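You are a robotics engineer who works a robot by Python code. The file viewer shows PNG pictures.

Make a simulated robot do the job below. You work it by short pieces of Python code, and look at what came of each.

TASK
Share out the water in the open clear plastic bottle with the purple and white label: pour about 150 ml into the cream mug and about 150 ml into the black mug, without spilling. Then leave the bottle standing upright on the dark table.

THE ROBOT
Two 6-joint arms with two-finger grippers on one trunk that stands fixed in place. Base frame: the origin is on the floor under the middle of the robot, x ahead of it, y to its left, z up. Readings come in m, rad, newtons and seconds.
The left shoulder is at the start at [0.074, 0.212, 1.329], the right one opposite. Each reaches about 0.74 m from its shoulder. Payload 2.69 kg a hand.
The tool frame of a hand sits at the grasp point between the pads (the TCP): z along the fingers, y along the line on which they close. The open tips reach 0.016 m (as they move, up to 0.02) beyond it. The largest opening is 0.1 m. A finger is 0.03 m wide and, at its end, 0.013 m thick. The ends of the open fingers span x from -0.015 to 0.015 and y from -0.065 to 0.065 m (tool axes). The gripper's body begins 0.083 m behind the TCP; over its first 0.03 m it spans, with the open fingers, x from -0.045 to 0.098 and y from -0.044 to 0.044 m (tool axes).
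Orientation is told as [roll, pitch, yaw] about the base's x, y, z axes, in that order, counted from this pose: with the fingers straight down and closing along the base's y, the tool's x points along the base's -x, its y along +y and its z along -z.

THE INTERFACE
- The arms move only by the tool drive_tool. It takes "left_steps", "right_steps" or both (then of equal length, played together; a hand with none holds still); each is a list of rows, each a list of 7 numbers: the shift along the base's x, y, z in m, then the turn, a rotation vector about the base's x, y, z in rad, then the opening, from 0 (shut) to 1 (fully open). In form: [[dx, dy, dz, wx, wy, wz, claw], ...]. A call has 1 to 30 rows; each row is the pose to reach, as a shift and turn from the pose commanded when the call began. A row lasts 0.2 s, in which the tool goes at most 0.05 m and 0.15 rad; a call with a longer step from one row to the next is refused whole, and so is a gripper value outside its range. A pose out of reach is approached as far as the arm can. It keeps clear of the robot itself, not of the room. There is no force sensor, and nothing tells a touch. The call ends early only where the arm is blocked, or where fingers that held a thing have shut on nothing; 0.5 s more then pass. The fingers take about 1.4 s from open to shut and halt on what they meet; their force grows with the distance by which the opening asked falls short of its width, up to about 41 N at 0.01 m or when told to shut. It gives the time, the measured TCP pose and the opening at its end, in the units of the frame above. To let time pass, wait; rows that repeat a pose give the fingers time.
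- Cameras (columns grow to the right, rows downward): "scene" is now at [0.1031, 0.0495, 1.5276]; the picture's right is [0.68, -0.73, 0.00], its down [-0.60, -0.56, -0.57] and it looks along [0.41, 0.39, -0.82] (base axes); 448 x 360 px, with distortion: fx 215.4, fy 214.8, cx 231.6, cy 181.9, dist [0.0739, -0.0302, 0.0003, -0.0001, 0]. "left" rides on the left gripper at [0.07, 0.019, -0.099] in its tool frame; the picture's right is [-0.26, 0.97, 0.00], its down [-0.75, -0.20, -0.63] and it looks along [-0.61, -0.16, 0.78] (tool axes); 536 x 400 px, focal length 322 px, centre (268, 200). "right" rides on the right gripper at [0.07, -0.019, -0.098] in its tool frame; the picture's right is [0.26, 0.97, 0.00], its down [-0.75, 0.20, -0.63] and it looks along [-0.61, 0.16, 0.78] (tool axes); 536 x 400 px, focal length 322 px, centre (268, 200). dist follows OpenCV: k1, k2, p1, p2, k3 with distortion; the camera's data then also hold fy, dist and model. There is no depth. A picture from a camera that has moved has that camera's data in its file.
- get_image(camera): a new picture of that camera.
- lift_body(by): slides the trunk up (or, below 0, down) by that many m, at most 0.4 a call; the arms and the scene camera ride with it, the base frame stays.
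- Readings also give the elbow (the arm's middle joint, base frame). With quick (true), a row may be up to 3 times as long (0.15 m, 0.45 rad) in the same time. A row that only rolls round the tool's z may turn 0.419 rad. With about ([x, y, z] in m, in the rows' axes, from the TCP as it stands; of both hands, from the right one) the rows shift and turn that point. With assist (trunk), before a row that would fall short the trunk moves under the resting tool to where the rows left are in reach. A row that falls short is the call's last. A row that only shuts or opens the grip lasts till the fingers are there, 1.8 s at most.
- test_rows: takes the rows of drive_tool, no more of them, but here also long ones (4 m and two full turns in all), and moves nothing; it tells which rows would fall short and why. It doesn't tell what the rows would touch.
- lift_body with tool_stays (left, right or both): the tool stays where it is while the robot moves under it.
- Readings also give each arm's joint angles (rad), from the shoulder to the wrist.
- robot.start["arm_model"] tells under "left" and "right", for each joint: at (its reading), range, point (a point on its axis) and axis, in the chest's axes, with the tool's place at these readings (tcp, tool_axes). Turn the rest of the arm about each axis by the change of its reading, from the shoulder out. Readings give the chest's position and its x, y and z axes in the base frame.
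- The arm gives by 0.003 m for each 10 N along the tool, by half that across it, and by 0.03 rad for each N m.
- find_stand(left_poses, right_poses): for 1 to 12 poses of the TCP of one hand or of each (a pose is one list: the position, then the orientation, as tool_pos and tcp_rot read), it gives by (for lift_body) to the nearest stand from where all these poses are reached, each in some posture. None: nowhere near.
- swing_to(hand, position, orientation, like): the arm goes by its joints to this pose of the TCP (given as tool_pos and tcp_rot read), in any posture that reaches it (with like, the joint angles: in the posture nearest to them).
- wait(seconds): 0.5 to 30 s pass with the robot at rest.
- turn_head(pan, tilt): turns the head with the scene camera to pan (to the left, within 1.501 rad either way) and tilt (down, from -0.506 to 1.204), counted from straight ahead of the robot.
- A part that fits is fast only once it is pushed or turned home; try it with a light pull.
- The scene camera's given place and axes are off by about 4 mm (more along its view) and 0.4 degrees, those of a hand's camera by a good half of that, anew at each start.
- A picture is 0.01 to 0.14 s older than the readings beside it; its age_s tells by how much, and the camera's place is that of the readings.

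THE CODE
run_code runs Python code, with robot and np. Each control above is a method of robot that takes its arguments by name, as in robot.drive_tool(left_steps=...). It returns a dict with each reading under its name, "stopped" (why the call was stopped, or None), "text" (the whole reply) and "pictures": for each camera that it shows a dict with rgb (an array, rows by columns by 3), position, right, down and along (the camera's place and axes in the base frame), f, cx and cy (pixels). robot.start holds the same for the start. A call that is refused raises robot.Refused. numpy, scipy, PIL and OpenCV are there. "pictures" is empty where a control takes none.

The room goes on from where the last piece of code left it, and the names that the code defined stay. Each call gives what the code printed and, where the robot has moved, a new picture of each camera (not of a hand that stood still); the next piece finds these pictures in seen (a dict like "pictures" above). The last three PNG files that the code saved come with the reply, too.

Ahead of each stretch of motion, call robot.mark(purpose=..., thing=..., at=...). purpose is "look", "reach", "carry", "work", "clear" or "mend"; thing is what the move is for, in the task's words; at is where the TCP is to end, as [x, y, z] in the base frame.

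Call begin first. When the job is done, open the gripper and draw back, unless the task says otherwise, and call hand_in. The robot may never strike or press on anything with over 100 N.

Request:
begin()

```text
The code runs in /workdir/runs/start0.
clock: 0.0
left_tool_pos: [0.3006, 0.3218, 1.102]
left_tcp_rot: [0.0, 0.0, 0.0]
left_finger_gap: 0.1
left_joint angles: [0.197, 1.182, 0.0, 2.14, -1.796, 1.934, -2.519]
left_elbow: [0.1371, 0.4736, 1.225]
right_tool_pos: [0.5618, -0.2123, 0.9852]
right_tcp_rot: [-0.001, 0.001, -0.001]
right_finger_gap: 0.1
right_joint angles: [0.878, 0.087, 0.0, 0.949, 0.164, -1.787, 0.201]
right_elbow: [0.3163, -0.1979, 1.1636]
trunk travel left (down, up): [-0.887, 0.053]
chest position: [0.0001, -0.001, 1.3289]
chest axes: [[1.0, 0.0, -0.0002], [0.0, 1.0, -0.0001], [0.0002, 0.0001, 1.0]]
head pan, tilt: [0.75, 0.969]
at 0 s; pictures: scene, right, left
```

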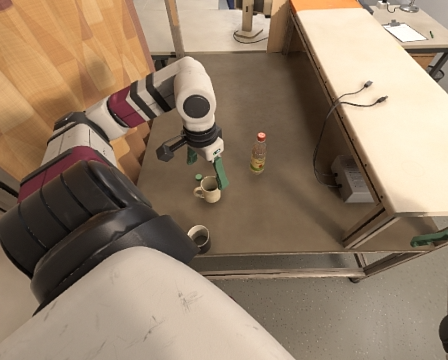

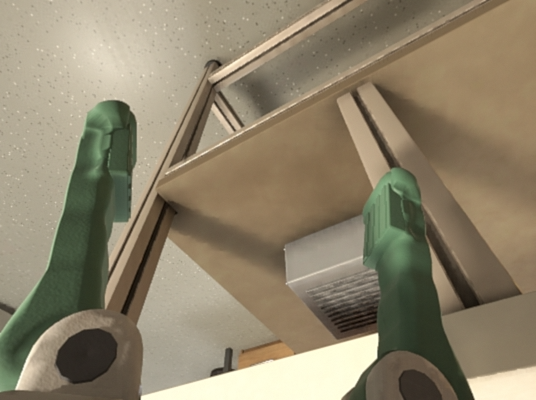

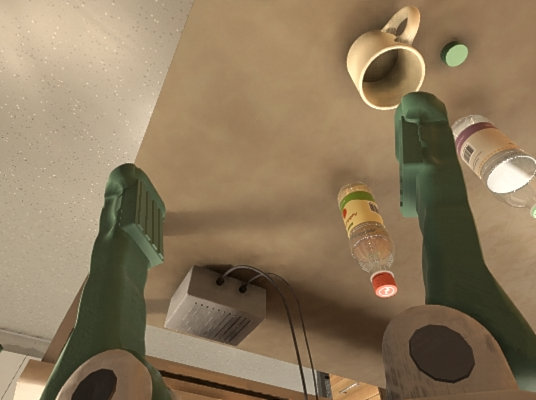

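```python
from PIL import Image
import cv2, json
S=robot.start
print(S.keys())
for k,p in S['pictures'].items():
    print(k,{a:b for a,b in p.items() if a!='rgb'})
print(S['arm_model'])
def save(p,name,sc=3,box=None):
    im=Image.fromarray(p['rgb'] if isinstance(p,dict) else p)
    if box: im=im.crop(box)
    im=im.resize((int(im.width*sc),int(im.height*sc)),Image.BICUBIC); im.save(name)
save(S['pictures']['scene'],'a.png',3)
save(S['pictures']['left'],'b.png',2.5)
```

```text
dict_keys(['stopped', 'text', 'clock', 'left_tool_pos', 'left_tcp_rot', 'left_finger_gap', 'left_joint angles', 'left_elbow', 'right_tool_pos', 'right_tcp_rot', 'right_finger_gap', 'right_joint angles', 'right_elbow', 'trunk travel left (down, up)', 'chest position', 'chest axes', 'head pan, tilt', 'pictures', 'arm_model'])
scene {'position': array([0.1031, 0.0495, 1.5276]), 'right': array([ 0.6823, -0.7311,  0.    ]), 'down': array([-0.6026, -0.5624, -0.5662]), 'along': array([ 0.4139,  0.3863, -0.8243]), 'f': 215.4, 'cx': 231.6, 'cy': 181.9, 'fy': 214.8, 'dist': array([ 0.0739, -0.0302,  0.0003, -0.0001,  0.    ]), 'model': 'radial', 'age_s': 0.041}
right {'position': array([ 0.4914, -0.2299,  1.0833]), 'right': array([-0.2573,  0.9663, -0.0014]), 'down': array([0.7506, 0.2008, 0.6295]), 'along': array([ 0.6086,  0.1609, -0.777 ]), 'f': 322.4, 'cx': 268.0, 'cy': 200.0, 'age_s': 0.031}
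left {'position': array([0.2276, 0.3394, 1.2009]), 'right': array([ 2.576e-01,  9.662e-01, -2.000e-04]), 'down': array([ 0.7507, -0.2   ,  0.6296]), 'along': array([ 0.6083, -0.1624, -0.7769]), 'f': 322.4, 'cx': 268.0, 'cy': 200.0, 'age_s': 0.034}
{'left': {'at': [0.1974, 1.18089, 0.0, 2.13908, -1.79647, 1.9347, -2.51921], 'range': [[-1.15192, 2.96706], [-0.40143, 2.56563], [0.0, 0.0], [0.03491, 2.51327], [-2.86234, 2.86234], [-2.00713, 2.00713], [-3.00197, 3.00197]], 'point': [[0.0698, 0.1479, 0.0001], [0.0735, 0.212, 0.0004], [0.0843, 0.2915, -0.0313], [0.1364, 0.4754, -0.1003], [0.211, 0.4549, -0.0792], [0.2994, 0.3215, -0.0222], [0.2994, 0.3215, -0.0772]], 'axis': [[0.0, -0.9553, -0.2956], [0.9806, -0.058, 0.1875], [0.0, 0.0, 0.0], [0.1514, -0.3845, -0.9106], [-0.7592, 0.5447, -0.3562], [0.5831, 0.8124, -0.0003], [-0.0001, 0.0005, 1.0]], 'slides': [False, False, False, False, False, False, False], 'tcp': [0.2994, 0.3214, -0.2272], 'tool_axes': [[-1.0, 0.0001, -0.0001], [0.0001, 1.0, -0.0005], [0.0001, -0.0005, -1.0]]}, 'right': {'at': [0.87773, 0.08692, 0.0, 0.95016, 0.16389, -1.78704, 0.20089], 'range': [[-1.15192, 2.96706], [-0.40143, 2.56563], [0.0, 0.0], [0.03491, 2.51327], [-2.86234, 2.86234], [-2.00713, 2.00713], [-3.00197, 3.00197]], 'point': [[0.0698, -0.1482, 0.0001], [0.0844, -0.2104, 0.0066], [0.1493, -0.2089, -0.0503], [0.3183, -0.1991, -0.1627], [0.397, -0.1876, -0.1731], [0.5615, -0.2122, -0.1387], [0.5615, -0.2122, -0.1937]], 'axis': [[0.0, -0.9554, 0.2954], [-0.6388, -0.2273, -0.735], [0.0, 0.0, 0.0], [0.1626, -0.9737, 0.1597], [0.957, 0.1951, 0.2147], [0.1996, -0.9799, 0.0003], [0.0002, -0.0002, -1.0]], 'slides': [False, False, False, False, False, False, False], 'tcp': [0.5615, -0.2122, -0.3437], 'tool_axes': [[-1.0, -0.0001, -0.0002], [-0.0001, 1.0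, -0.0002], [0.0002, -0.0002, -1.0]]}}
at 0 s; pictures: a.png, b.png
```

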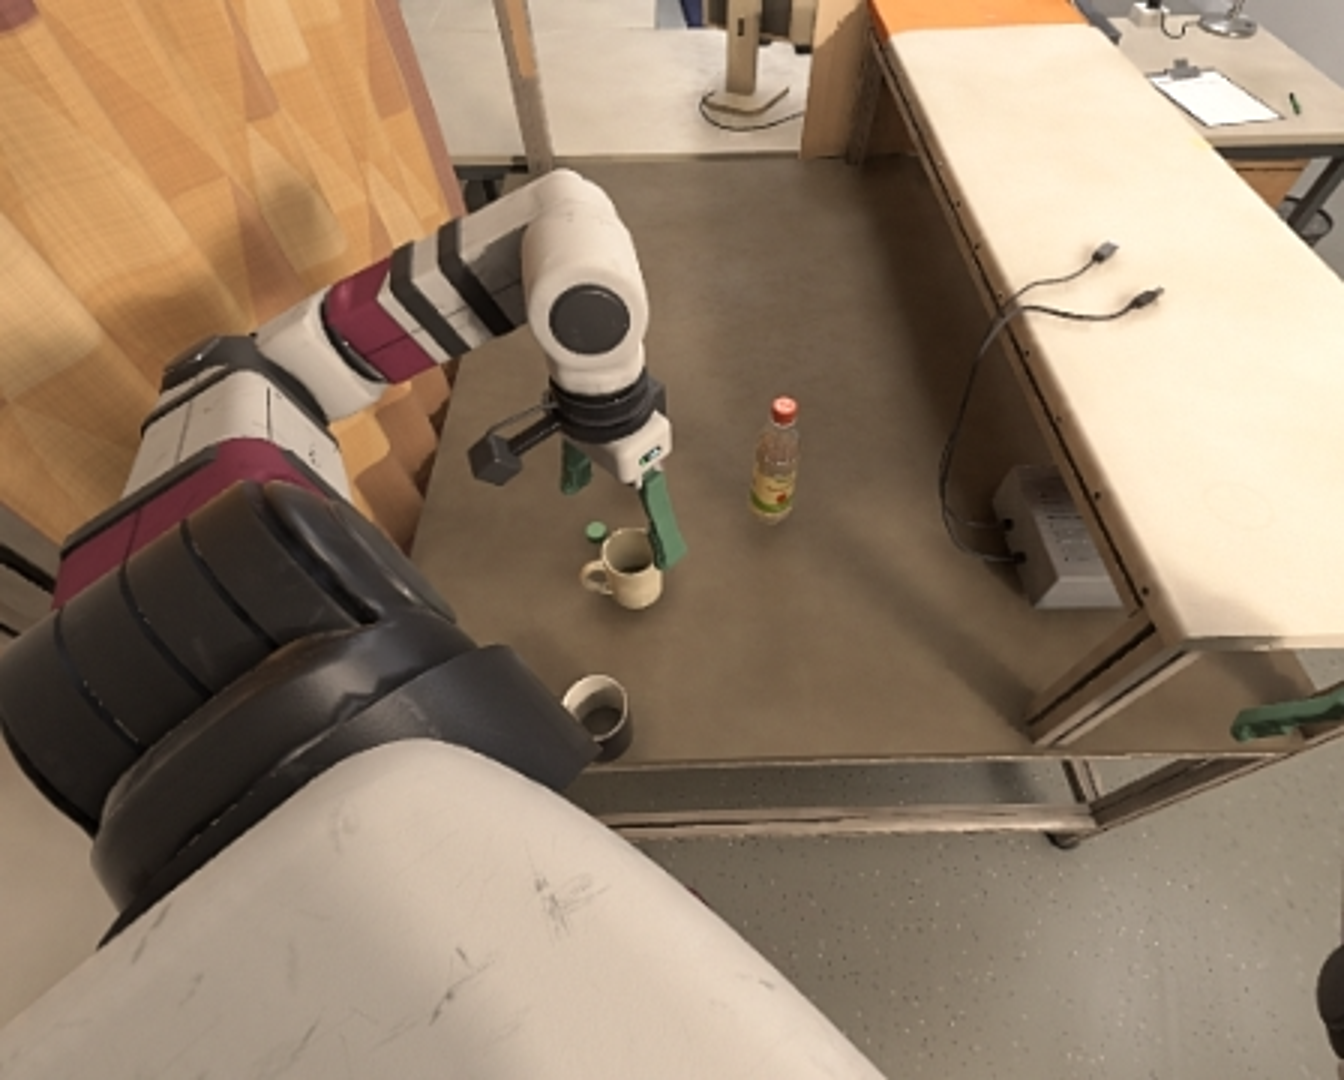

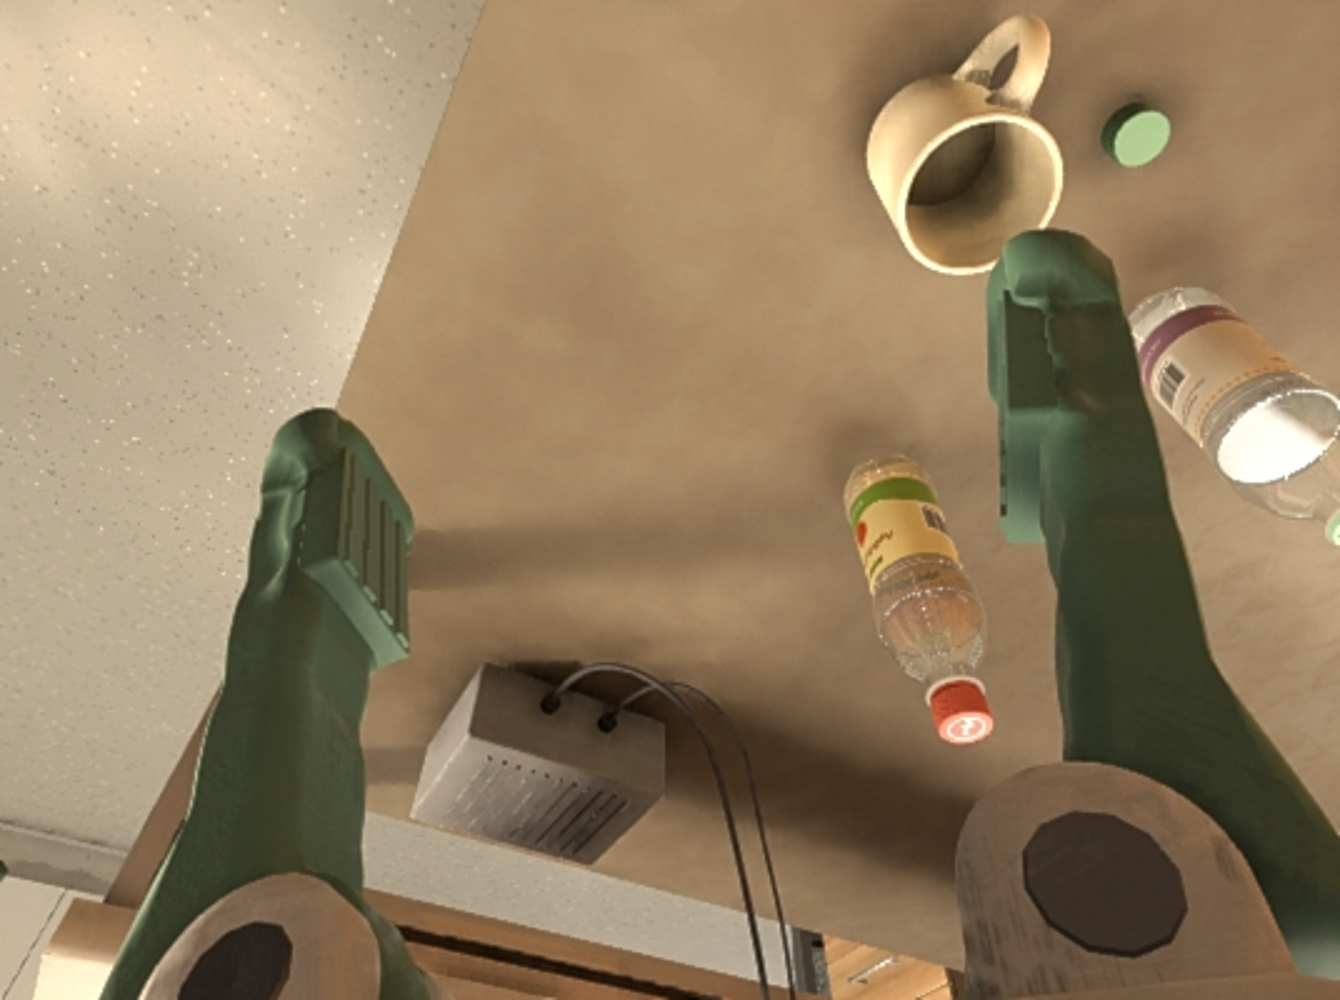

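```python
from scipy.spatial.transform import Rotation as Rot
from scipy.optimize import least_squares
def ray(p,u,v):
    f=p['f'];fy=p.get('fy',f)
    if 'dist' in p:
        K=np.array([[f,0,p['cx']],[0,fy,p['cy']],[0,0,1.]])
        x,y=cv2.undistortPoints(np.array([[[u,v]]],float),K,np.array(p['dist']))[0,0]
    else: x,y=(u-p['cx'])/f,(v-p['cy'])/fy
    d=x*np.array(p['right'])+y*np.array(p['down'])+np.array(p['along'])
    return np.array(p['position']),d/np.linalg.norm(d)
def proj(p,X):
    X=np.atleast_2d(X)-p['position']
    z=X@p['along'];x=X@p['right']/z;y=X@p['down']/z
    if 'dist' in p:
        k1,k2,p1,p2,k3=p['dist'];r=x*x+y*y;g=1+k1*r+k2*r*r+k3*r**3
        x,y=x*g+2*p1*x*y+p2*(r+2*x*x),y*g+p1*(r+2*y*y)+2*p2*x*y
    return np.c_[p['cx']+p['f']*x,p['cy']+p.get('fy',p['f'])*y]
def tri(*rs):
    A=np.zeros((3,3));b=np.zeros(3)
    for o,d in rs:
        M=np.eye(3)-np.outer(d,d);A+=M;b+=M@o
    X=np.linalg.solve(A,b)
    return X,[round(np.linalg.norm(np.cross(X-o,d)),4) for o,d in rs]
def onz(p,u,v,z):
    o,d=ray(p,u,v);return o+d*(z-o[2])/d[2]
np.set_printoptions(precision=4,suppress=True)
sc0=S['pictures']['scene'];l0=S['pictures']['left'];r0=S['pictures']['right']
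print('cap',tri(ray(sc0,597/3,530/3),ray(l0,1143/2.5,137/2.5)))
print('redcap',tri(ray(sc0,785/3,406/3),ray(l0,966/2.5,727/2.5)))
print('cream rim',tri(ray(sc0,630/3,551/3),ray(l0,980/2.5,193/2.5)))
save(sc0,'a.png',8,(160,120,290,270))
save(l0,'b.png',5,(336,0,536,240))
```

```text
cap (array([0.4403, 0.5844, 0.6769]), [np.float64(0.0041), np.float64(0.0041)])
redcap (array([0.659 , 0.4032, 0.9173]), [np.float64(0.0007), np.float64(0.0007)])
cream rim (array([0.4047, 0.457 , 0.7835]), [np.float64(0.0038), np.float64(0.0038)])
at 0 s; pictures: a.png, b.png
```

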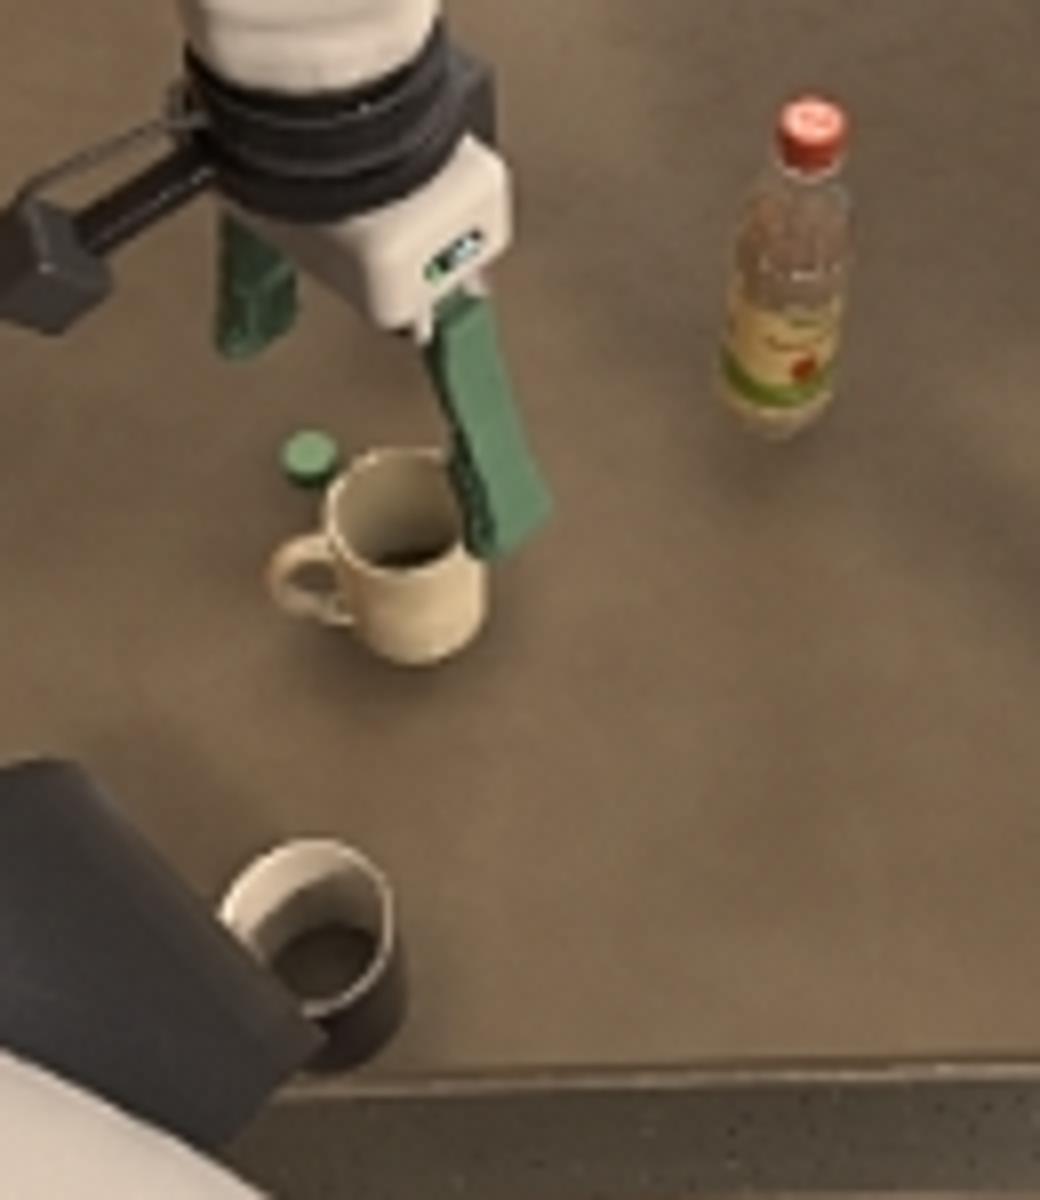

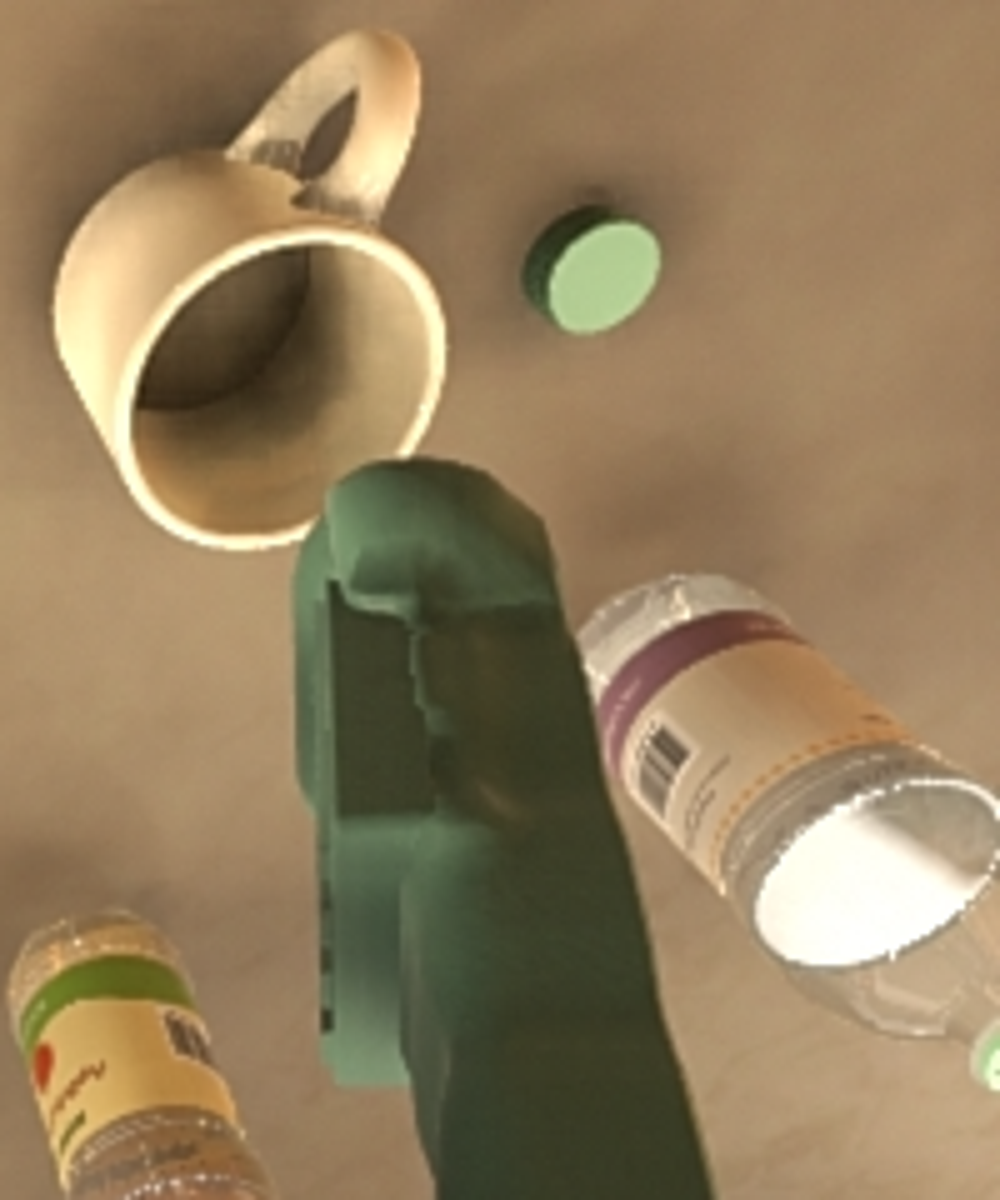

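```python
for z in (0.67,0.69):
    print('z',z)
    print('bottle base',onz(l0,336+690/5,660/5,z))
    print('yellow base',onz(l0,336+95/5,980/5,z),onz(sc0,160+775/8,120+395/8,z))
    print('black rim',onz(sc0,160+308/8,120+927/8,z+.095))
    print('edge',[onz(sc0,u/3,v/3,z) for u,v in [(600,765),(1030,755),(410,560),(460,370),(530,160),(800,160)]])
    print('edge l',[onz(l0,u/2.5,v/2.5,z) for u,v in [(487,0),(338,405)]])
    print('edge r',[onz(r0,u,v,z) for u,v in [(160,185),(500,0)]])
print(tri(ray(sc0,1040/3,735/3),ray(r0,357,90)))
print([onz(sc0,u/3,v/3,1.05) for u,v in [(1185,640),(1344,640),(880,35)]])
```

```text
z 0.67
bottle base [0.5862 0.6295 0.67  ]
yellow base [0.6798 0.4076 0.67  ] [0.6764 0.4108 0.67  ]
black rim [0.2289 0.3318 0.765 ]
edge [array([0.1974, 0.3055, 0.67  ]), array([ 0.5888, -0.0898,  0.67  ]), array([0.2096, 0.7589, 0.67  ]), array([0.5261, 1.0702, 0.67  ]), array([1.1392, 1.6081, 0.67  ]), array([1.6261, 1.0919, 0.67  ])]
edge l [array([0.2659, 0.2222, 0.67  ]), array([0.4857, 0.0045, 0.67  ])]
edge r [array([ 0.8298, -0.3182,  0.67  ]), array([0.4765, 0.0289, 0.67  ])]
z 0.69
bottle base [0.5727 0.6186 0.69  ]
yellow base [0.6628 0.405  0.69  ] [0.663  0.4024 0.69  ]
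black rim [0.2256 0.3244 0.785 ]
edge [array([0.1952, 0.2995, 0.69  ]), array([ 0.5775, -0.0866,  0.69  ]), array([0.2071, 0.7423, 0.69  ]), array([0.5163, 1.0464, 0.69  ]), array([1.115 , 1.5718, 0.69  ]), array([1.5905, 1.0676, 0.69  ])]
edge l [array([0.2644, 0.2266, 0.69  ]), array([0.476 , 0.0171, 0.69  ])]
edge r [array([ 0.8135, -0.3139,  0.69  ]), array([0.4772, 0.0164, 0.69  ])]
(array([ 0.6061, -0.0854,  0.6903]), [np.float64(0.0036), np.float64(0.0036)])
[array([ 0.5415, -0.0724,  1.05  ]), array([ 0.6247, -0.1603,  1.05  ]), array([1.404 , 0.8006, 1.05  ])]
at 0 s; pictures: none, as the robot has not moved
```

```python
from PIL import ImageDraw
def circ(c,r,n=80,ax=None):
    t=np.linspace(0,2*np.pi,n)
    if ax is None: e1,e2=np.array([1.,0,0]),np.array([0,1.,0])
    else:
        ax=np.array(ax,float);e1=np.cross(ax,[0.3,0.5,0.1]);e1/=np.linalg.norm(e1);e2=np.cross(ax,e1)
    return np.array(c)+r*(np.outer(np.cos(t),e1)+np.outer(np.sin(t),e2))
def overlay(p,curves,name,sc=4,box=None,col=(0,255,255),gain=None):
    a=p['rgb']
    if gain: a=(255*(a/255.)**gain).astype(np.uint8)
    im=Image.fromarray(a)
    if box is None: box=(0,0,im.width,im.height)
    im=im.crop(box);im=im.resize((int(im.width*sc),int(im.height*sc)),Image.BICUBIC)
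    d=ImageDraw.Draw(im)
    for C in curves:
        uv=(proj(p,C)-np.array(box[:2]))*sc
        for u,v in uv: d.ellipse([u-1,v-1,u+1,v+1],fill=col)
    im.save(name)
bx,by=0.568,0.617
overlay(l0,[circ([bx,by,0.69+h],r,40) for h,r in [(0.005,.038),(0.03,.038),(.11,.038),(.14,.038),(.22,.014)]],'b.png',6,(416,90,536,240))
AM=S['arm_model']
def fk(side,q,chest=np.array([0,0,1.329]),full=False):
    m=AM[side];R=np.eye(3);t=np.zeros(3);pts=[]
    for i in range(7):
        p=np.array(m['point'][i]);pts.append(R@p+t+chest)
        a=np.array(m['axis'][i])
        if np.linalg.norm(a)<.5: continue
        Ri=Rot.from_rotvec(a/np.linalg.norm(a)*(q[i]-m['at'][i])).as_matrix()
        t=R@(p-Ri@p)+t;R=R@Ri
    P=R@np.array(m['tcp'])+t+chest;T=R@np.array(m['tool_axes']).T
    return (P,T,np.array(pts)) if full else (P,T)
R0=np.diag([-1.,1,-1])
def rpy2R(r): return Rot.from_euler('xyz',r).as_matrix()@R0
def R2rpy(R): return Rot.from_matrix(R@R0.T).as_euler('xyz')
idx=[0,1,3,4,5,6]
def ik(side,P,T,q0,cz):
    rg=np.array(AM[side]['range'])[idx]
    def f(x):
        q=np.zeros(7);q[idx]=x
        p,t=fk(side,q,np.array([0,0,cz]))
        return np.r_[p-P,0.2*Rot.from_matrix(t@T.T).as_rotvec()]
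    s=least_squares(f,np.clip(np.array(q0)[idx],rg[:,0]+1e-4,rg[:,1]-1e-4),bounds=(rg[:,0],rg[:,1]),max_nfev=60)
    q=np.zeros(7);q[idx]=s.x
    return q,np.linalg.norm(s.fun)
def ikall(side,P,T,cz,n=12):
    rg=np.array(AM[side]['range']);out=[];rs=np.random.RandomState(0)
    for k in range(n):
        q,e=ik(side,P,T,rs.uniform(rg[:,0],rg[:,1]),cz)
        if e<1e-3 and not any(np.abs(q-o).max()<.05 for o in out): out.append(q)
    return out
def sideR(yaw,pitch=0,roll=0):
    # approach azimuth yaw (deg), pitched down by pitch, camera up; roll about horizontal approach dir (positive = top to the right)
    y=np.radians(yaw);p=np.radians(pitch)
    h=np.array([np.cos(y),np.sin(y),0]);z=h*np.cos(p)+np.array([0,0,-np.sin(p)]);x=h*np.sin(p)+np.array([0,0,np.cos(p)])
    return Rot.from_rotvec(h*np.radians(roll)).as_matrix()@np.c_[x,np.cross(z,x),z]
import time
t=time.time()
for cz in (1.2,1.1):
  for yaw in (20,45):
    print(cz,yaw,ikall('left',np.array([bx,by,0.79]),sideR(yaw),cz))
print(time.time()-t)
```

```text
1.2 20 []
1.2 45 []
1.1 20 []
1.1 45 [array([0.4976, 0.6269, 0.    , 0.7339, 1.7561, 0.5014, 2.0333]), array([0.7679, 0.5499, 0.    , 0.1345, 1.0968, 0.5912, 2.6775])]
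1.6004180908203125
at 0 s; pictures: b.png
```

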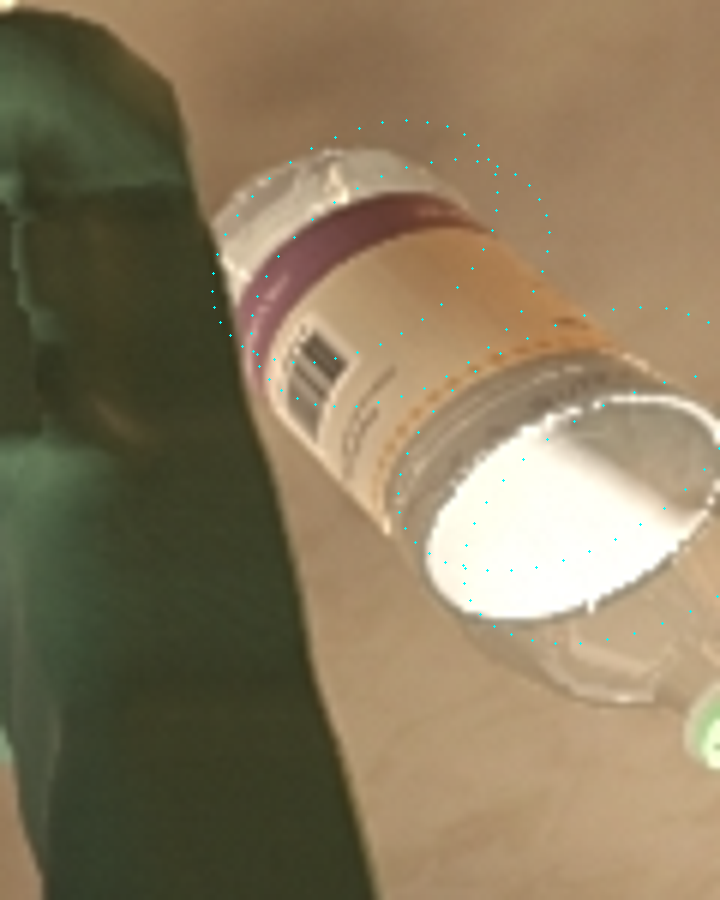

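```python
print('wall foot',[onz(sc0,u/3,v/3,0.0) for u,v in [(0,520),(62,568),(0,550),(55,590),(0,640)]])
print('wall edge rays',[ray(sc0,u/3,v/3)[1] for u,v in [(400,0),(465,210)]])
save(sc0,'a.png',5,(0,0,200,260))
CM=np.array([0.405,0.457,0.785]);BM=np.array([0.226,0.324,0.785]);BT=np.array([0.575,0.612,0.69])
for cz in (1.1,1.05):
  for pitch in (0,15):
    print('== cz',cz,'pitch',pitch)
    for yaw in (25,35,45): print('grasp',yaw,[q[idx].round(2) for q in ikall('left',BT+[0,0,.085],sideR(yaw,pitch),cz,8)])
    for nm,M,yaws in (('cream',CM,(0,20,40)),('black',BM,(-20,0,20))):
      for yaw in yaws:
        T=sideR(yaw,pitch,80);y=np.radians(yaw);ax=Rot.from_rotvec(np.array([np.cos(y),np.sin(y),0])*np.radians(80)).apply([0,0,1])
        P=M+[0,0,.04]-ax*0.125
        print(nm,yaw,P,[(q[idx].round(2),fk('left',q,np.array([0,0,cz]),True)[2][3].round(2)) for q in ikall('left',P,T,cz,8) if q[5]>0])
```

```text
wall foot [array([-0.4016,  2.2583,  0.    ]), array([-0.3448,  1.961 ,  0.    ]), array([-0.4358,  2.1447,  0.    ]), array([-0.3822,  1.9002,  0.    ]), array([-0.5265,  1.8418,  0.    ])]
wall edge rays [array([ 0.4445,  0.8551, -0.2669]), array([ 0.4117,  0.7888, -0.4563])]
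== cz 1.1 pitch 0
grasp 25 []
grasp 35 []
grasp 45 []
cream 0 [0.405  0.5801 0.8033] [(array([-0.2 ,  0.81,  1.02,  0.14,  0.73,  2.44]), array([0.04, 0.42, 0.9 ]))]
cream 20 [0.3629 0.5727 0.8033] [(array([-0.5 ,  0.92,  1.73,  1.64,  0.49,  1.06]), array([-0.03,  0.44,  0.94]))]
cream 40 [0.3259 0.5513 0.8033] [(array([-0.55,  0.84,  1.98,  2.13,  0.87,  0.49]), array([-0.04,  0.42,  0.93]))]
black -20 [0.2681 0.4397 0.8033] [(array([-0.72,  0.76,  1.51,  0.01,  0.94,  2.36]), array([-0.09,  0.39,  0.94]))]
black 0 [0.226  0.4471 0.8033] [(array([-0.93,  0.62,  1.84,  0.42,  0.68,  1.91]), array([-0.15,  0.35,  0.96]))]
black 20 [0.1839 0.4397 0.8033] [(array([-1.06,  0.42,  2.12,  0.9 ,  0.56,  1.33]), array([-0.18,  0.29,  0.96]))]
== cz 1.1 pitch 15
grasp 25 []
grasp 35 [array([ 0.5 ,  0.79,  0.44, -2.61, -0.1 ,  0.24]), array([0.45, 0.81, 0.72, 2.85, 0.16, 1.08])]
grasp 45 [array([ 0.55,  0.66,  0.3 , -1.79, -0.29, -0.58]), array([0.49, 0.74, 0.79, 2.61, 0.43, 1.3 ])]
cream 0 [0.405  0.5801 0.8033] [(array([-0.36,  0.92,  1.6 ,  1.48,  0.33,  1.23]), array([0.01, 0.44, 0.93]))]
cream 20 [0.3629 0.5727 0.8033] [(array([-0.46,  0.94,  1.85,  2.22,  0.73,  0.52]), array([-0.02,  0.44,  0.94]))]
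cream 40 [0.3259 0.5513 0.8033] [(array([-0.43,  0.78,  2.03,  2.31,  1.14,  0.23]), array([-0.02,  0.41,  0.91]))]
black -20 [0.2681 0.4397 0.8033] [(array([-0.83,  0.68,  1.83,  0.33,  0.57,  2.02]), array([-0.12,  0.37,  0.95]))]
black 0 [0.226  0.4471 0.8033] [(array([-0.99,  0.61,  2.16,  1.18,  0.5 ,  1.15]), array([-0.16,  0.35,  0.97]))]
black 20 [0.1839 0.4397 0.8033] [(array([-1.06,  0.41,  2.32,  1.56,  0.63,  0.66]), array([-0.18,  0.29,  0.96]))]
== cz 1.05 pitch 0
grasp 25 [array([0.36, 0.75, 0.94, 1.48, 0.18, 2.39])]
grasp 35 [array([ 0.45,  0.78,  0.47, -2.39, -0.38,  0.03]), array([0.37, 0.76, 0.99, 2.07, 0.34, 1.8 ])]
grasp 45 [array([ 0.51,  0.68,  0.4 , -1.98, -0.49, -0.41]), array([0.43, 0.71, 0.97, 2.14, 0.54, 1.68])]
cream 0 [0.405  0.5801 0.8033] [(array([-0.34,  0.95,  1.33,  0.4 ,  0.55,  2.32]), array([0.01, 0.44, 0.89]))]
cream 20 [0.3629 0.5727 0.8033] [(array([-0.6 ,  1.16,  1.9 ,  1.95,  0.64,  0.96]), array([-0.03,  0.47,  0.95]))]
cream 40 [0.3259 0.5513 0.8033] [(array([-0.61,  1.08,  2.14,  2.32,  1.05,  0.49]), array([-0.04,  0.46,  0.94]))]
black -20 [0.2681 0.4397 0.8033] [(array([-0.88,  0.93,  1.77,  0.28,  0.83,  2.22]), array([-0.11,  0.42,  0.94]))]
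black 0 [0.226  0.4471 0.8033] [(array([-1.09,  0.85,  2.11,  0.85,  0.67,  1.6 ]), array([-0.15,  0.39,  0.97]))]
black 20 [0.1839 0.4397 0.8033] []
== cz 1.05 pitch 15
grasp 25 []
grasp 35 [array([ 0.39,  0.71,  0.7 , -1.04, -0.17, -1.35])]
grasp 45 [array([ 0.45,  0.64,  0.71, -0.91, -0.41, -1.49])]
cream 0 [0.405  0.5801 0.8033] [(array([-0.46,  1.16,  1.77,  1.92,  0.44,  1.  ]), array([0.  , 0.47, 0.94]))]
cream 20 [0.3629 0.5727 0.8033] [(array([-0.53,  1.17,  2.01,  2.41,  0.89,  0.54]), array([-0.01,  0.47,  0.95]))]
cream 40 [0.3259 0.5513 0.8033] [(array([-0.46,  0.99,  2.19,  2.48,  1.32,  0.23]), array([-0.01,  0.45,  0.9 ]))]
black -20 [0.2681 0.4397 0.8033] [(array([-1.  ,  0.96,  2.13,  0.93,  0.57,  1.57]), array([-0.12,  0.42,  0.97]))]
black 0 [0.226  0.4471 0.8033] [(array([-1.13,  0.91,  2.36,  1.55,  0.72,  0.94]), array([-0.15,  0.4 ,  0.99]))]
black 20 [0.1839 0.4397 0.8033] []
at 0 s; pictures: a.png
```

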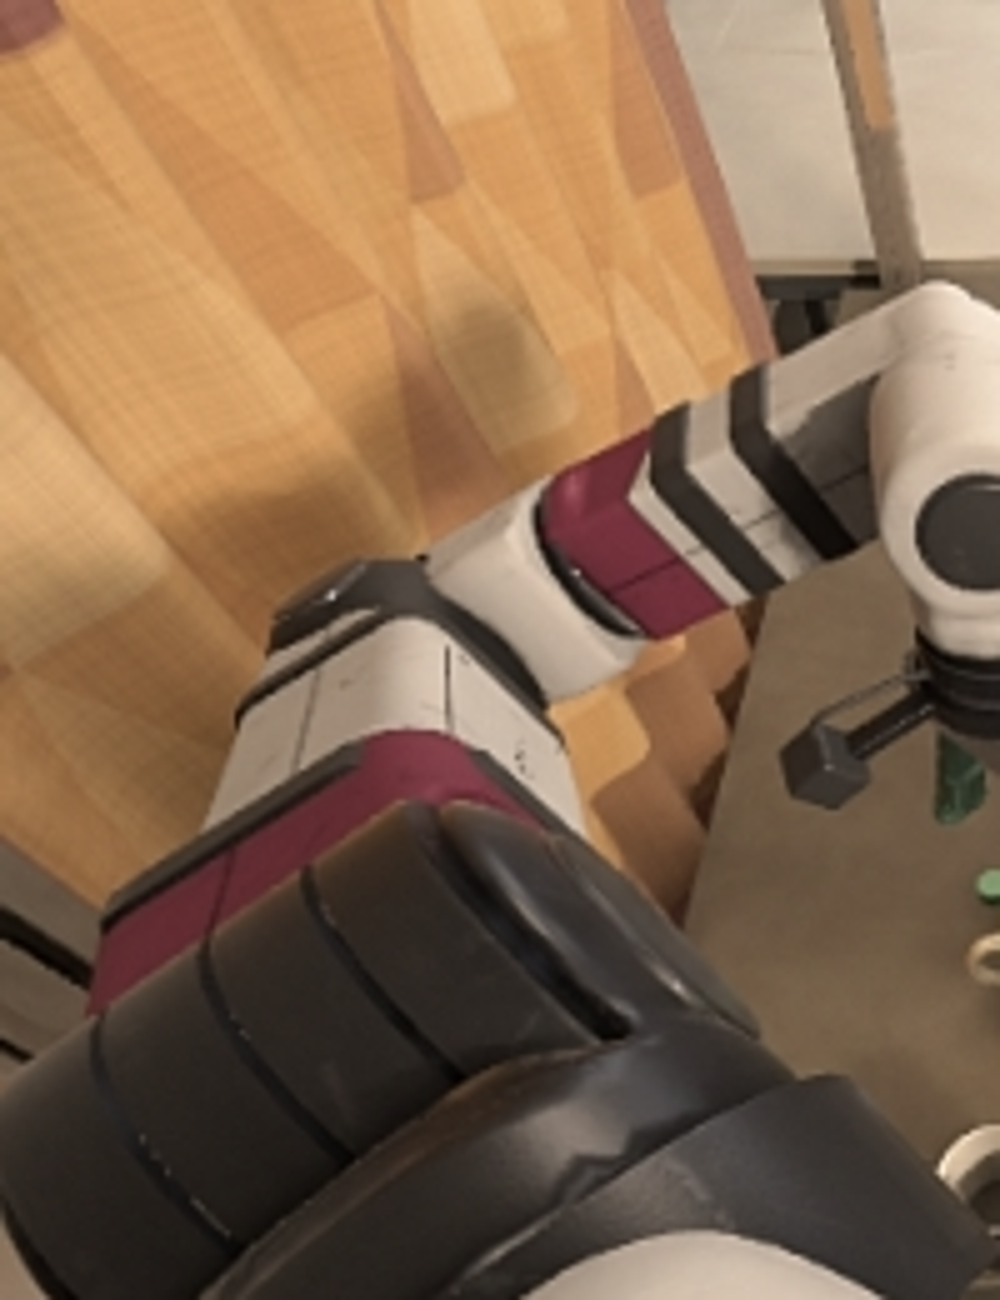

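```python
def Rz(a): return Rot.from_euler('z',a,degrees=True).as_matrix()
def pourR(al,th,spin,pitch):
    # al: azimuth the mouth points to; th tilt; upright approach yaw = al+90-spin
    a=np.radians(al);k=np.array([-np.sin(a),np.cos(a),0])
    Rt=Rot.from_rotvec(k*np.radians(th)).as_matrix()
    return Rt@sideR(al+90-spin,pitch),Rt@np.array([0,0,1.])
qn=np.array([0.2,.8,0,1.3,-1,-.5,-1.4])
for cz in (1.15,1.12,1.09):
  for pitch in (25,):
    print('== cz',cz,'pitch',pitch)
    for yaw in (35,45,55):
        q,e=ik('left',BT+[0,0,.10],sideR(yaw,pitch),qn,cz);J=fk('left',q,np.array([0,0,cz]),True)[2]
        print('grasp',yaw,q[idx].round(2),round(e,4),J[3].round(2),J[5].round(3))
    for nm,M,als in (('cream',CM,(-70,-50,-30)),('black',BM,(-100,-85,-70))):
      for al in als:
       for spin in (0,25):
        s=''
        for th in (30,80):
          T,ax=pourR(al,th,spin,pitch)
          P=M+[0,0,.04 if th>70 else .13]-ax*0.11
          q,e=ik('left',P,T,qn,cz);J=fk('left',q,np.array([0,0,cz]),True)[2]
          s+=f' | {q[idx].round(2)} {e:.3f} el{J[3].round(2)} wr{J[5].round(2)}'
        print(nm,al,spin,s)
J=fk('left',S['left_joint angles'],full=True)[2]
a6=np.array(AM['left']['axis'][5])
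overlay(sc0,[J,np.array([J[5]+a6*s for s in np.arange(-.08,.081,.02)]),circ(J[5]-a6*.045,.033,40,a6)],'a.png',6,(40,40,250,200))
```

```text
== cz 1.15 pitch 25
grasp 35 [ 0.53  0.62  0.4  -0.62 -0.08 -1.83] 0.0137 [0.24 0.36 0.97] [0.42  0.505 0.892]
grasp 45 [ 0.7   0.7   0.03 -2.2  -0.13 -0.21] 0.0036 [0.27 0.37 1.01] [0.441 0.479 0.879]
grasp 55 [ 0.72  0.59  0.03 -1.43 -0.33 -0.9 ] 0.0105 [0.28 0.34 1.  ] [0.459 0.457 0.883]
cream -70 0  | [-0.36  0.56  1.72 -0.64 -0.55 -2.34] 0.000 el[-0.01  0.36  0.92] wr[0.23 0.4  0.89] | [-0.3   0.6   1.28 -1.54 -0.65 -2.17] 0.000 el[0.01 0.37 0.92] wr[0.22 0.42 0.82]
cream -70 25  | [-0.43  1.21  1.6  -2.33  0.21 -0.12] 0.000 el[0.01 0.48 1.05] wr[0.22 0.47 0.93] | [-0.36  0.65  1.53 -0.79 -0.52 -3.  ] 0.022 el[-0.01  0.38  0.93] wr[0.22 0.44 0.88]
cream -50 0  | [-0.26  0.36  1.76 -0.8  -0.94 -2.34] 0.000 el[0.02 0.31 0.88] wr[0.26 0.35 0.89] | [-0.25  0.39  1.38 -1.34 -1.   -2.54] 0.000 el[0.02 0.32 0.89] wr[0.25 0.36 0.82]
cream -50 25  | [-0.39  0.64  1.96 -0.17 -0.82 -2.71] 0.000 el[-0.02  0.38  0.93] wr[0.22 0.41 0.93] | [-0.31  0.45  1.61 -0.87 -0.93 -3.  ] 0.032 el[0.   0.33 0.9 ] wr[0.24 0.38 0.87]
cream -30 0  | [-0.1   0.21  1.67 -0.97 -1.29 -2.26] 0.000 el[0.07 0.27 0.87] wr[0.3  0.3  0.89] | [-0.12  0.23  1.34 -1.31 -1.37 -2.66] 0.000 el[0.06 0.28 0.87] wr[0.29 0.31 0.82]
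cream -30 25  | [-0.26  0.39  1.98 -0.45 -1.17 -2.61] 0.000 el[0.02 0.32 0.89] wr[0.25 0.35 0.93] | [-0.16  0.27  1.59 -0.94 -1.36 -3.  ] 0.030 el[0.05 0.29 0.87] wr[0.28 0.33 0.87]
black -100 0  | [-0.97  0.87  1.93 -2.19 -0.32 -0.71] 0.000 el[-0.13  0.41  1.05] wr[0.05 0.37 0.89] | [-0.81  0.69  1.62 -2.37 -0.66 -1.41] 0.000 el[-0.12  0.37  0.99] wr[0.05 0.38 0.82]
black -100 25  | [-0.98  0.87  1.96 -0.56  0.25 -2.58] 0.000 el[-0.13  0.4   1.05] wr[0.07 0.43 0.93] | [-0.92  0.85  1.85 -1.75 -0.27 -2.09] 0.000 el[-0.12  0.4   1.04] wr[0.07 0.39 0.9 ]
black -85 0  | [-1.    0.54  1.99 -1.82 -0.3  -1.26] 0.000 el[-0.17  0.33  1.01] wr[0.04 0.32 0.89] | [-0.86  0.49  1.67 -2.14 -0.69 -1.73] 0.000 el[-0.14  0.32  0.98] wr[0.04 0.33 0.82]
black -85 25  | [-1.04  0.7   2.07 -0.7   0.03 -2.45] 0.000 el[-0.16  0.36  1.04] wr[0.05 0.39 0.93] | [-0.95  0.51  1.96 -1.26 -0.35 -2.78] 0.000 el[-0.16  0.32  1.  ] wr[0.06 0.35 0.9 ]
black -70 0  | [-1.    0.17  2.05 -1.55 -0.33 -1.76] 0.000 el[-0.17  0.23  0.98] wr[0.05 0.27 0.89] | [-0.88  0.27  1.72 -1.99 -0.77 -1.99] 0.000 el[-0.15  0.26  0.96] wr[0.04 0.28 0.82]
black -70 25  | [-1.08  0.59  2.08 -1.23 -0.13 -1.87] 0.005 el[-0.18  0.33  1.04] wr[0.04 0.34 0.93] | [-0.96  0.23  2.03 -1.18 -0.49 -3.  ] 0.004 el[-0.17  0.25  0.97] wr[0.05 0.3  0.89]
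== cz 1.12 pitch 25
grasp 35 [ 0.5   0.63  0.53 -0.5  -0.15 -1.94] 0.0 [0.23 0.37 0.94] [0.423 0.505 0.877]
grasp 45 [ 0.56  0.6   0.45 -0.81 -0.3  -1.59] 0.0 [0.25 0.36 0.94] [0.444 0.481 0.877]
grasp 55 [ 0.68  0.57  0.25 -1.   -0.43 -1.35] 0.0 [0.28 0.34 0.96] [0.468 0.46  0.877]
cream -70 0  | [-0.38  0.62  1.86 -0.52 -0.66 -2.43] 0.000 el[-0.01  0.38  0.9 ] wr[0.23 0.4  0.89] | [-0.34  0.63  1.42 -1.37 -0.66 -2.35] 0.000 el[-0.    0.38  0.89] wr[0.22 0.42 0.82]
cream -70 25  | [-0.48  1.4   1.76 -2.65  0.28  0.4 ] 0.000 el[0.03 0.49 1.08] wr[0.22 0.47 0.93] | [-0.42  0.73  1.64 -0.71 -0.56 -3.  ] 0.029 el[-0.02  0.4   0.92] wr[0.21 0.44 0.87]
cream -50 0  | [-0.25  0.39  1.89 -0.71 -1.04 -2.44] 0.000 el[0.02 0.32 0.86] wr[0.26 0.35 0.89] | [-0.27  0.41  1.53 -1.24 -1.03 -2.68] 0.000 el[0.02 0.33 0.86] wr[0.25 0.36 0.82]
cream -50 25  | [-0.42  0.74  2.06 -0.12 -0.91 -2.66] 0.000 el[-0.02  0.4   0.92] wr[0.22 0.41 0.93] | [-0.35  0.5   1.72 -0.82 -0.96 -3.  ] 0.042 el[-0.01  0.35  0.88] wr[0.23 0.38 0.86]
cream -30 0  | [-0.09  0.23  1.79 -0.92 -1.37 -2.36] 0.000 el[0.07 0.28 0.84] wr[0.3  0.3  0.89] | [-0.13  0.25  1.48 -1.27 -1.4  -2.78] 0.000 el[0.06 0.28 0.84] wr[0.29 0.31 0.82]
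cream -30 25  | [-0.25  0.45  2.09 -0.39 -1.29 -2.64] 0.000 el[0.02 0.34 0.86] wr[0.25 0.35 0.93] | [-0.17  0.29  1.67 -0.94 -1.39 -3.  ] 0.043 el[0.05 0.3  0.84] wr[0.28 0.33 0.86]
black -100 0  | [-1.04  0.95  2.01 -1.97 -0.36 -0.88] 0.000 el[-0.13  0.42  1.05] wr[0.05 0.37 0.89] | [-0.88  0.75  1.73 -2.22 -0.65 -1.51] 0.000 el[-0.13  0.39  0.99] wr[0.05 0.38 0.82]
black -100 25  | [-1.09  0.99  2.17 -0.06  0.09 -3.  ] 0.001 el[-0.13  0.42  1.06] wr[0.07 0.43 0.93] | [-0.99  0.93  1.95 -1.52 -0.32 -2.26] 0.000 el[-0.13  0.42  1.03] wr[0.07 0.39 0.9 ]
black -85 0  | [-1.05  0.56  2.1  -1.6  -0.31 -1.48] 0.000 el[-0.17  0.33  1.  ] wr[0.04 0.32 0.89] | [-0.92  0.53  1.8  -2.02 -0.68 -1.83] 0.000 el[-0.15  0.33  0.96] wr[0.04 0.33 0.82]
black -85 25  | [-1.11  0.75  2.27 -0.26 -0.12 -2.86] 0.001 el[-0.17  0.37  1.03] wr[0.05 0.39 0.93] | [-1.    0.53  2.1  -1.05 -0.41 -2.99] 0.000 el[-0.17  0.32  0.98] wr[0.06 0.35 0.9 ]
black -70 0  | [-1.03  0.09  2.19 -1.26 -0.3  -2.13] 0.000 el[-0.17  0.2   0.95] wr[0.05 0.27 0.89] | [-0.93  0.28  1.86 -1.9  -0.74 -2.1 ] 0.000 el[-0.16  0.26  0.94] wr[0.04 0.28 0.82]
black -70 25  | [-1.15  0.68  2.2  -1.08 -0.21 -1.96] 0.007 el[-0.18  0.35  1.03] wr[0.03 0.35 0.93] | [-1.02  0.28  2.13 -1.15 -0.51 -3.  ] 0.011 el[-0.18  0.25  0.96] wr[0.04 0.3  0.89]
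== cz 1.09 pitch 25
grasp 35 [ 0.44  0.66  0.82 -0.15 -0.38 -2.27] 0.0 [0.22 0.38 0.9 ] [0.423 0.505 0.877]
grasp 45 [ 0.5   0.62  0.73 -0.45 -0.49 -1.95] 0.0 [0.23 0.36 0.9 ] [0.444 0.481 0.877]
grasp 55 [ 0.6   0.57  0.58 -0.65 -0.6  -1.72] 0.0 [0.26 0.35 0.91] [0.468 0.46  0.877]
cream -70 0  | [-0.4   0.7   1.97 -0.42 -0.76 -2.45] 0.000 el[-0.01  0.39  0.88] wr[0.23 0.4  0.89] | [-0.37  0.67  1.56 -1.21 -0.7  -2.5 ] 0.000 el[-0.01  0.39  0.87] wr[0.22 0.42 0.82]
cream -70 25  | [-0.56  1.47  1.63 -1.9   0.07 -0.29] 0.013 el[0.02 0.5  1.07] wr[0.22 0.49 0.93] | [-0.5   0.87  1.78 -0.56 -0.63 -3.  ] 0.032 el[-0.03  0.43  0.92] wr[0.2  0.45 0.88]
cream -50 0  | [-0.24  0.44  2.   -0.63 -1.15 -2.51] 0.000 el[0.02 0.33 0.83] wr[0.26 0.35 0.89] | [-0.28  0.44  1.66 -1.15 -1.08 -2.81] 0.000 el[0.01 0.33 0.83] wr[0.25 0.36 0.82]
cream -50 25  | [-0.44  0.86  2.16 -0.07 -0.98 -2.58] 0.000 el[-0.02  0.43  0.92] wr[0.22 0.41 0.93] | [-0.42  0.62  1.86 -0.69 -1.   -3.  ] 0.050 el[-0.02  0.37  0.87] wr[0.21 0.4  0.86]
cream -30 0  | [-0.06  0.26  1.89 -0.88 -1.46 -2.46] 0.000 el[0.08 0.29 0.81] wr[0.3  0.3  0.89] | [-0.14  0.27  1.61 -1.23 -1.44 -2.9 ] 0.000 el[0.06 0.29 0.81] wr[0.29 0.31 0.82]
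cream -30 25  | [-0.23  0.52  2.19 -0.33 -1.42 -2.66] 0.000 el[0.03 0.35 0.84] wr[0.25 0.35 0.93] | [-0.18  0.33  1.75 -0.93 -1.42 -3.  ] 0.056 el[0.04 0.3  0.82] wr[0.28 0.33 0.84]
black -100 0  | [-1.04  0.46  2.35 -0.31 -0.16 -2.98] 0.017 el[-0.18  0.3   0.95] wr[0.05 0.35 0.9 ] | [-0.94  0.83  1.83 -2.07 -0.66 -1.62] 0.000 el[-0.13  0.4   0.98] wr[0.05 0.38 0.82]
black -100 25  | [-1.09  0.99  2.25 -0.07  0.02 -3.  ] 0.025 el[-0.13  0.42  1.03] wr[0.08 0.42 0.91] | [-1.08  1.05  2.05 -1.37 -0.43 -2.33] 0.000 el[-0.12  0.43  1.04] wr[0.07 0.39 0.9 ]
black -85 0  | [-1.05  0.25  2.37 -0.59 -0.26 -2.77] 0.006 el[-0.18  0.24  0.94] wr[0.04 0.31 0.9 ] | [-0.98  0.58  1.91 -1.89 -0.68 -1.94] 0.000 el[-0.16  0.34  0.95] wr[0.04 0.33 0.82]
black -85 25  | [-1.15  0.81  2.37 -0.43 -0.24 -2.66] 0.016 el[-0.17  0.38  1.02] wr[0.06 0.37 0.93] | [-1.06  0.62  2.21 -0.97 -0.49 -3.  ] 0.002 el[-0.17  0.34  0.98] wr[0.05 0.35 0.9 ]
black -70 0  | [-1.02 -0.12  2.42 -0.59 -0.33 -3.  ] 0.002 el[-0.16  0.15  0.91] wr[0.05 0.27 0.89] | [-0.98  0.3   1.98 -1.8  -0.73 -2.22] 0.000 el[-0.17  0.26  0.92] wr[0.04 0.28 0.82]
black -70 25  | [-1.15  0.52  2.51 -0.25 -0.43 -2.94] 0.001 el[-0.19  0.31  0.99] wr[0.04 0.34 0.93] | [-1.08  0.35  2.23 -1.09 -0.55 -3.  ] 0.017 el[-0.19  0.27  0.95] wr[0.04 0.31 0.88]
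at 0 s; pictures: a.png
```

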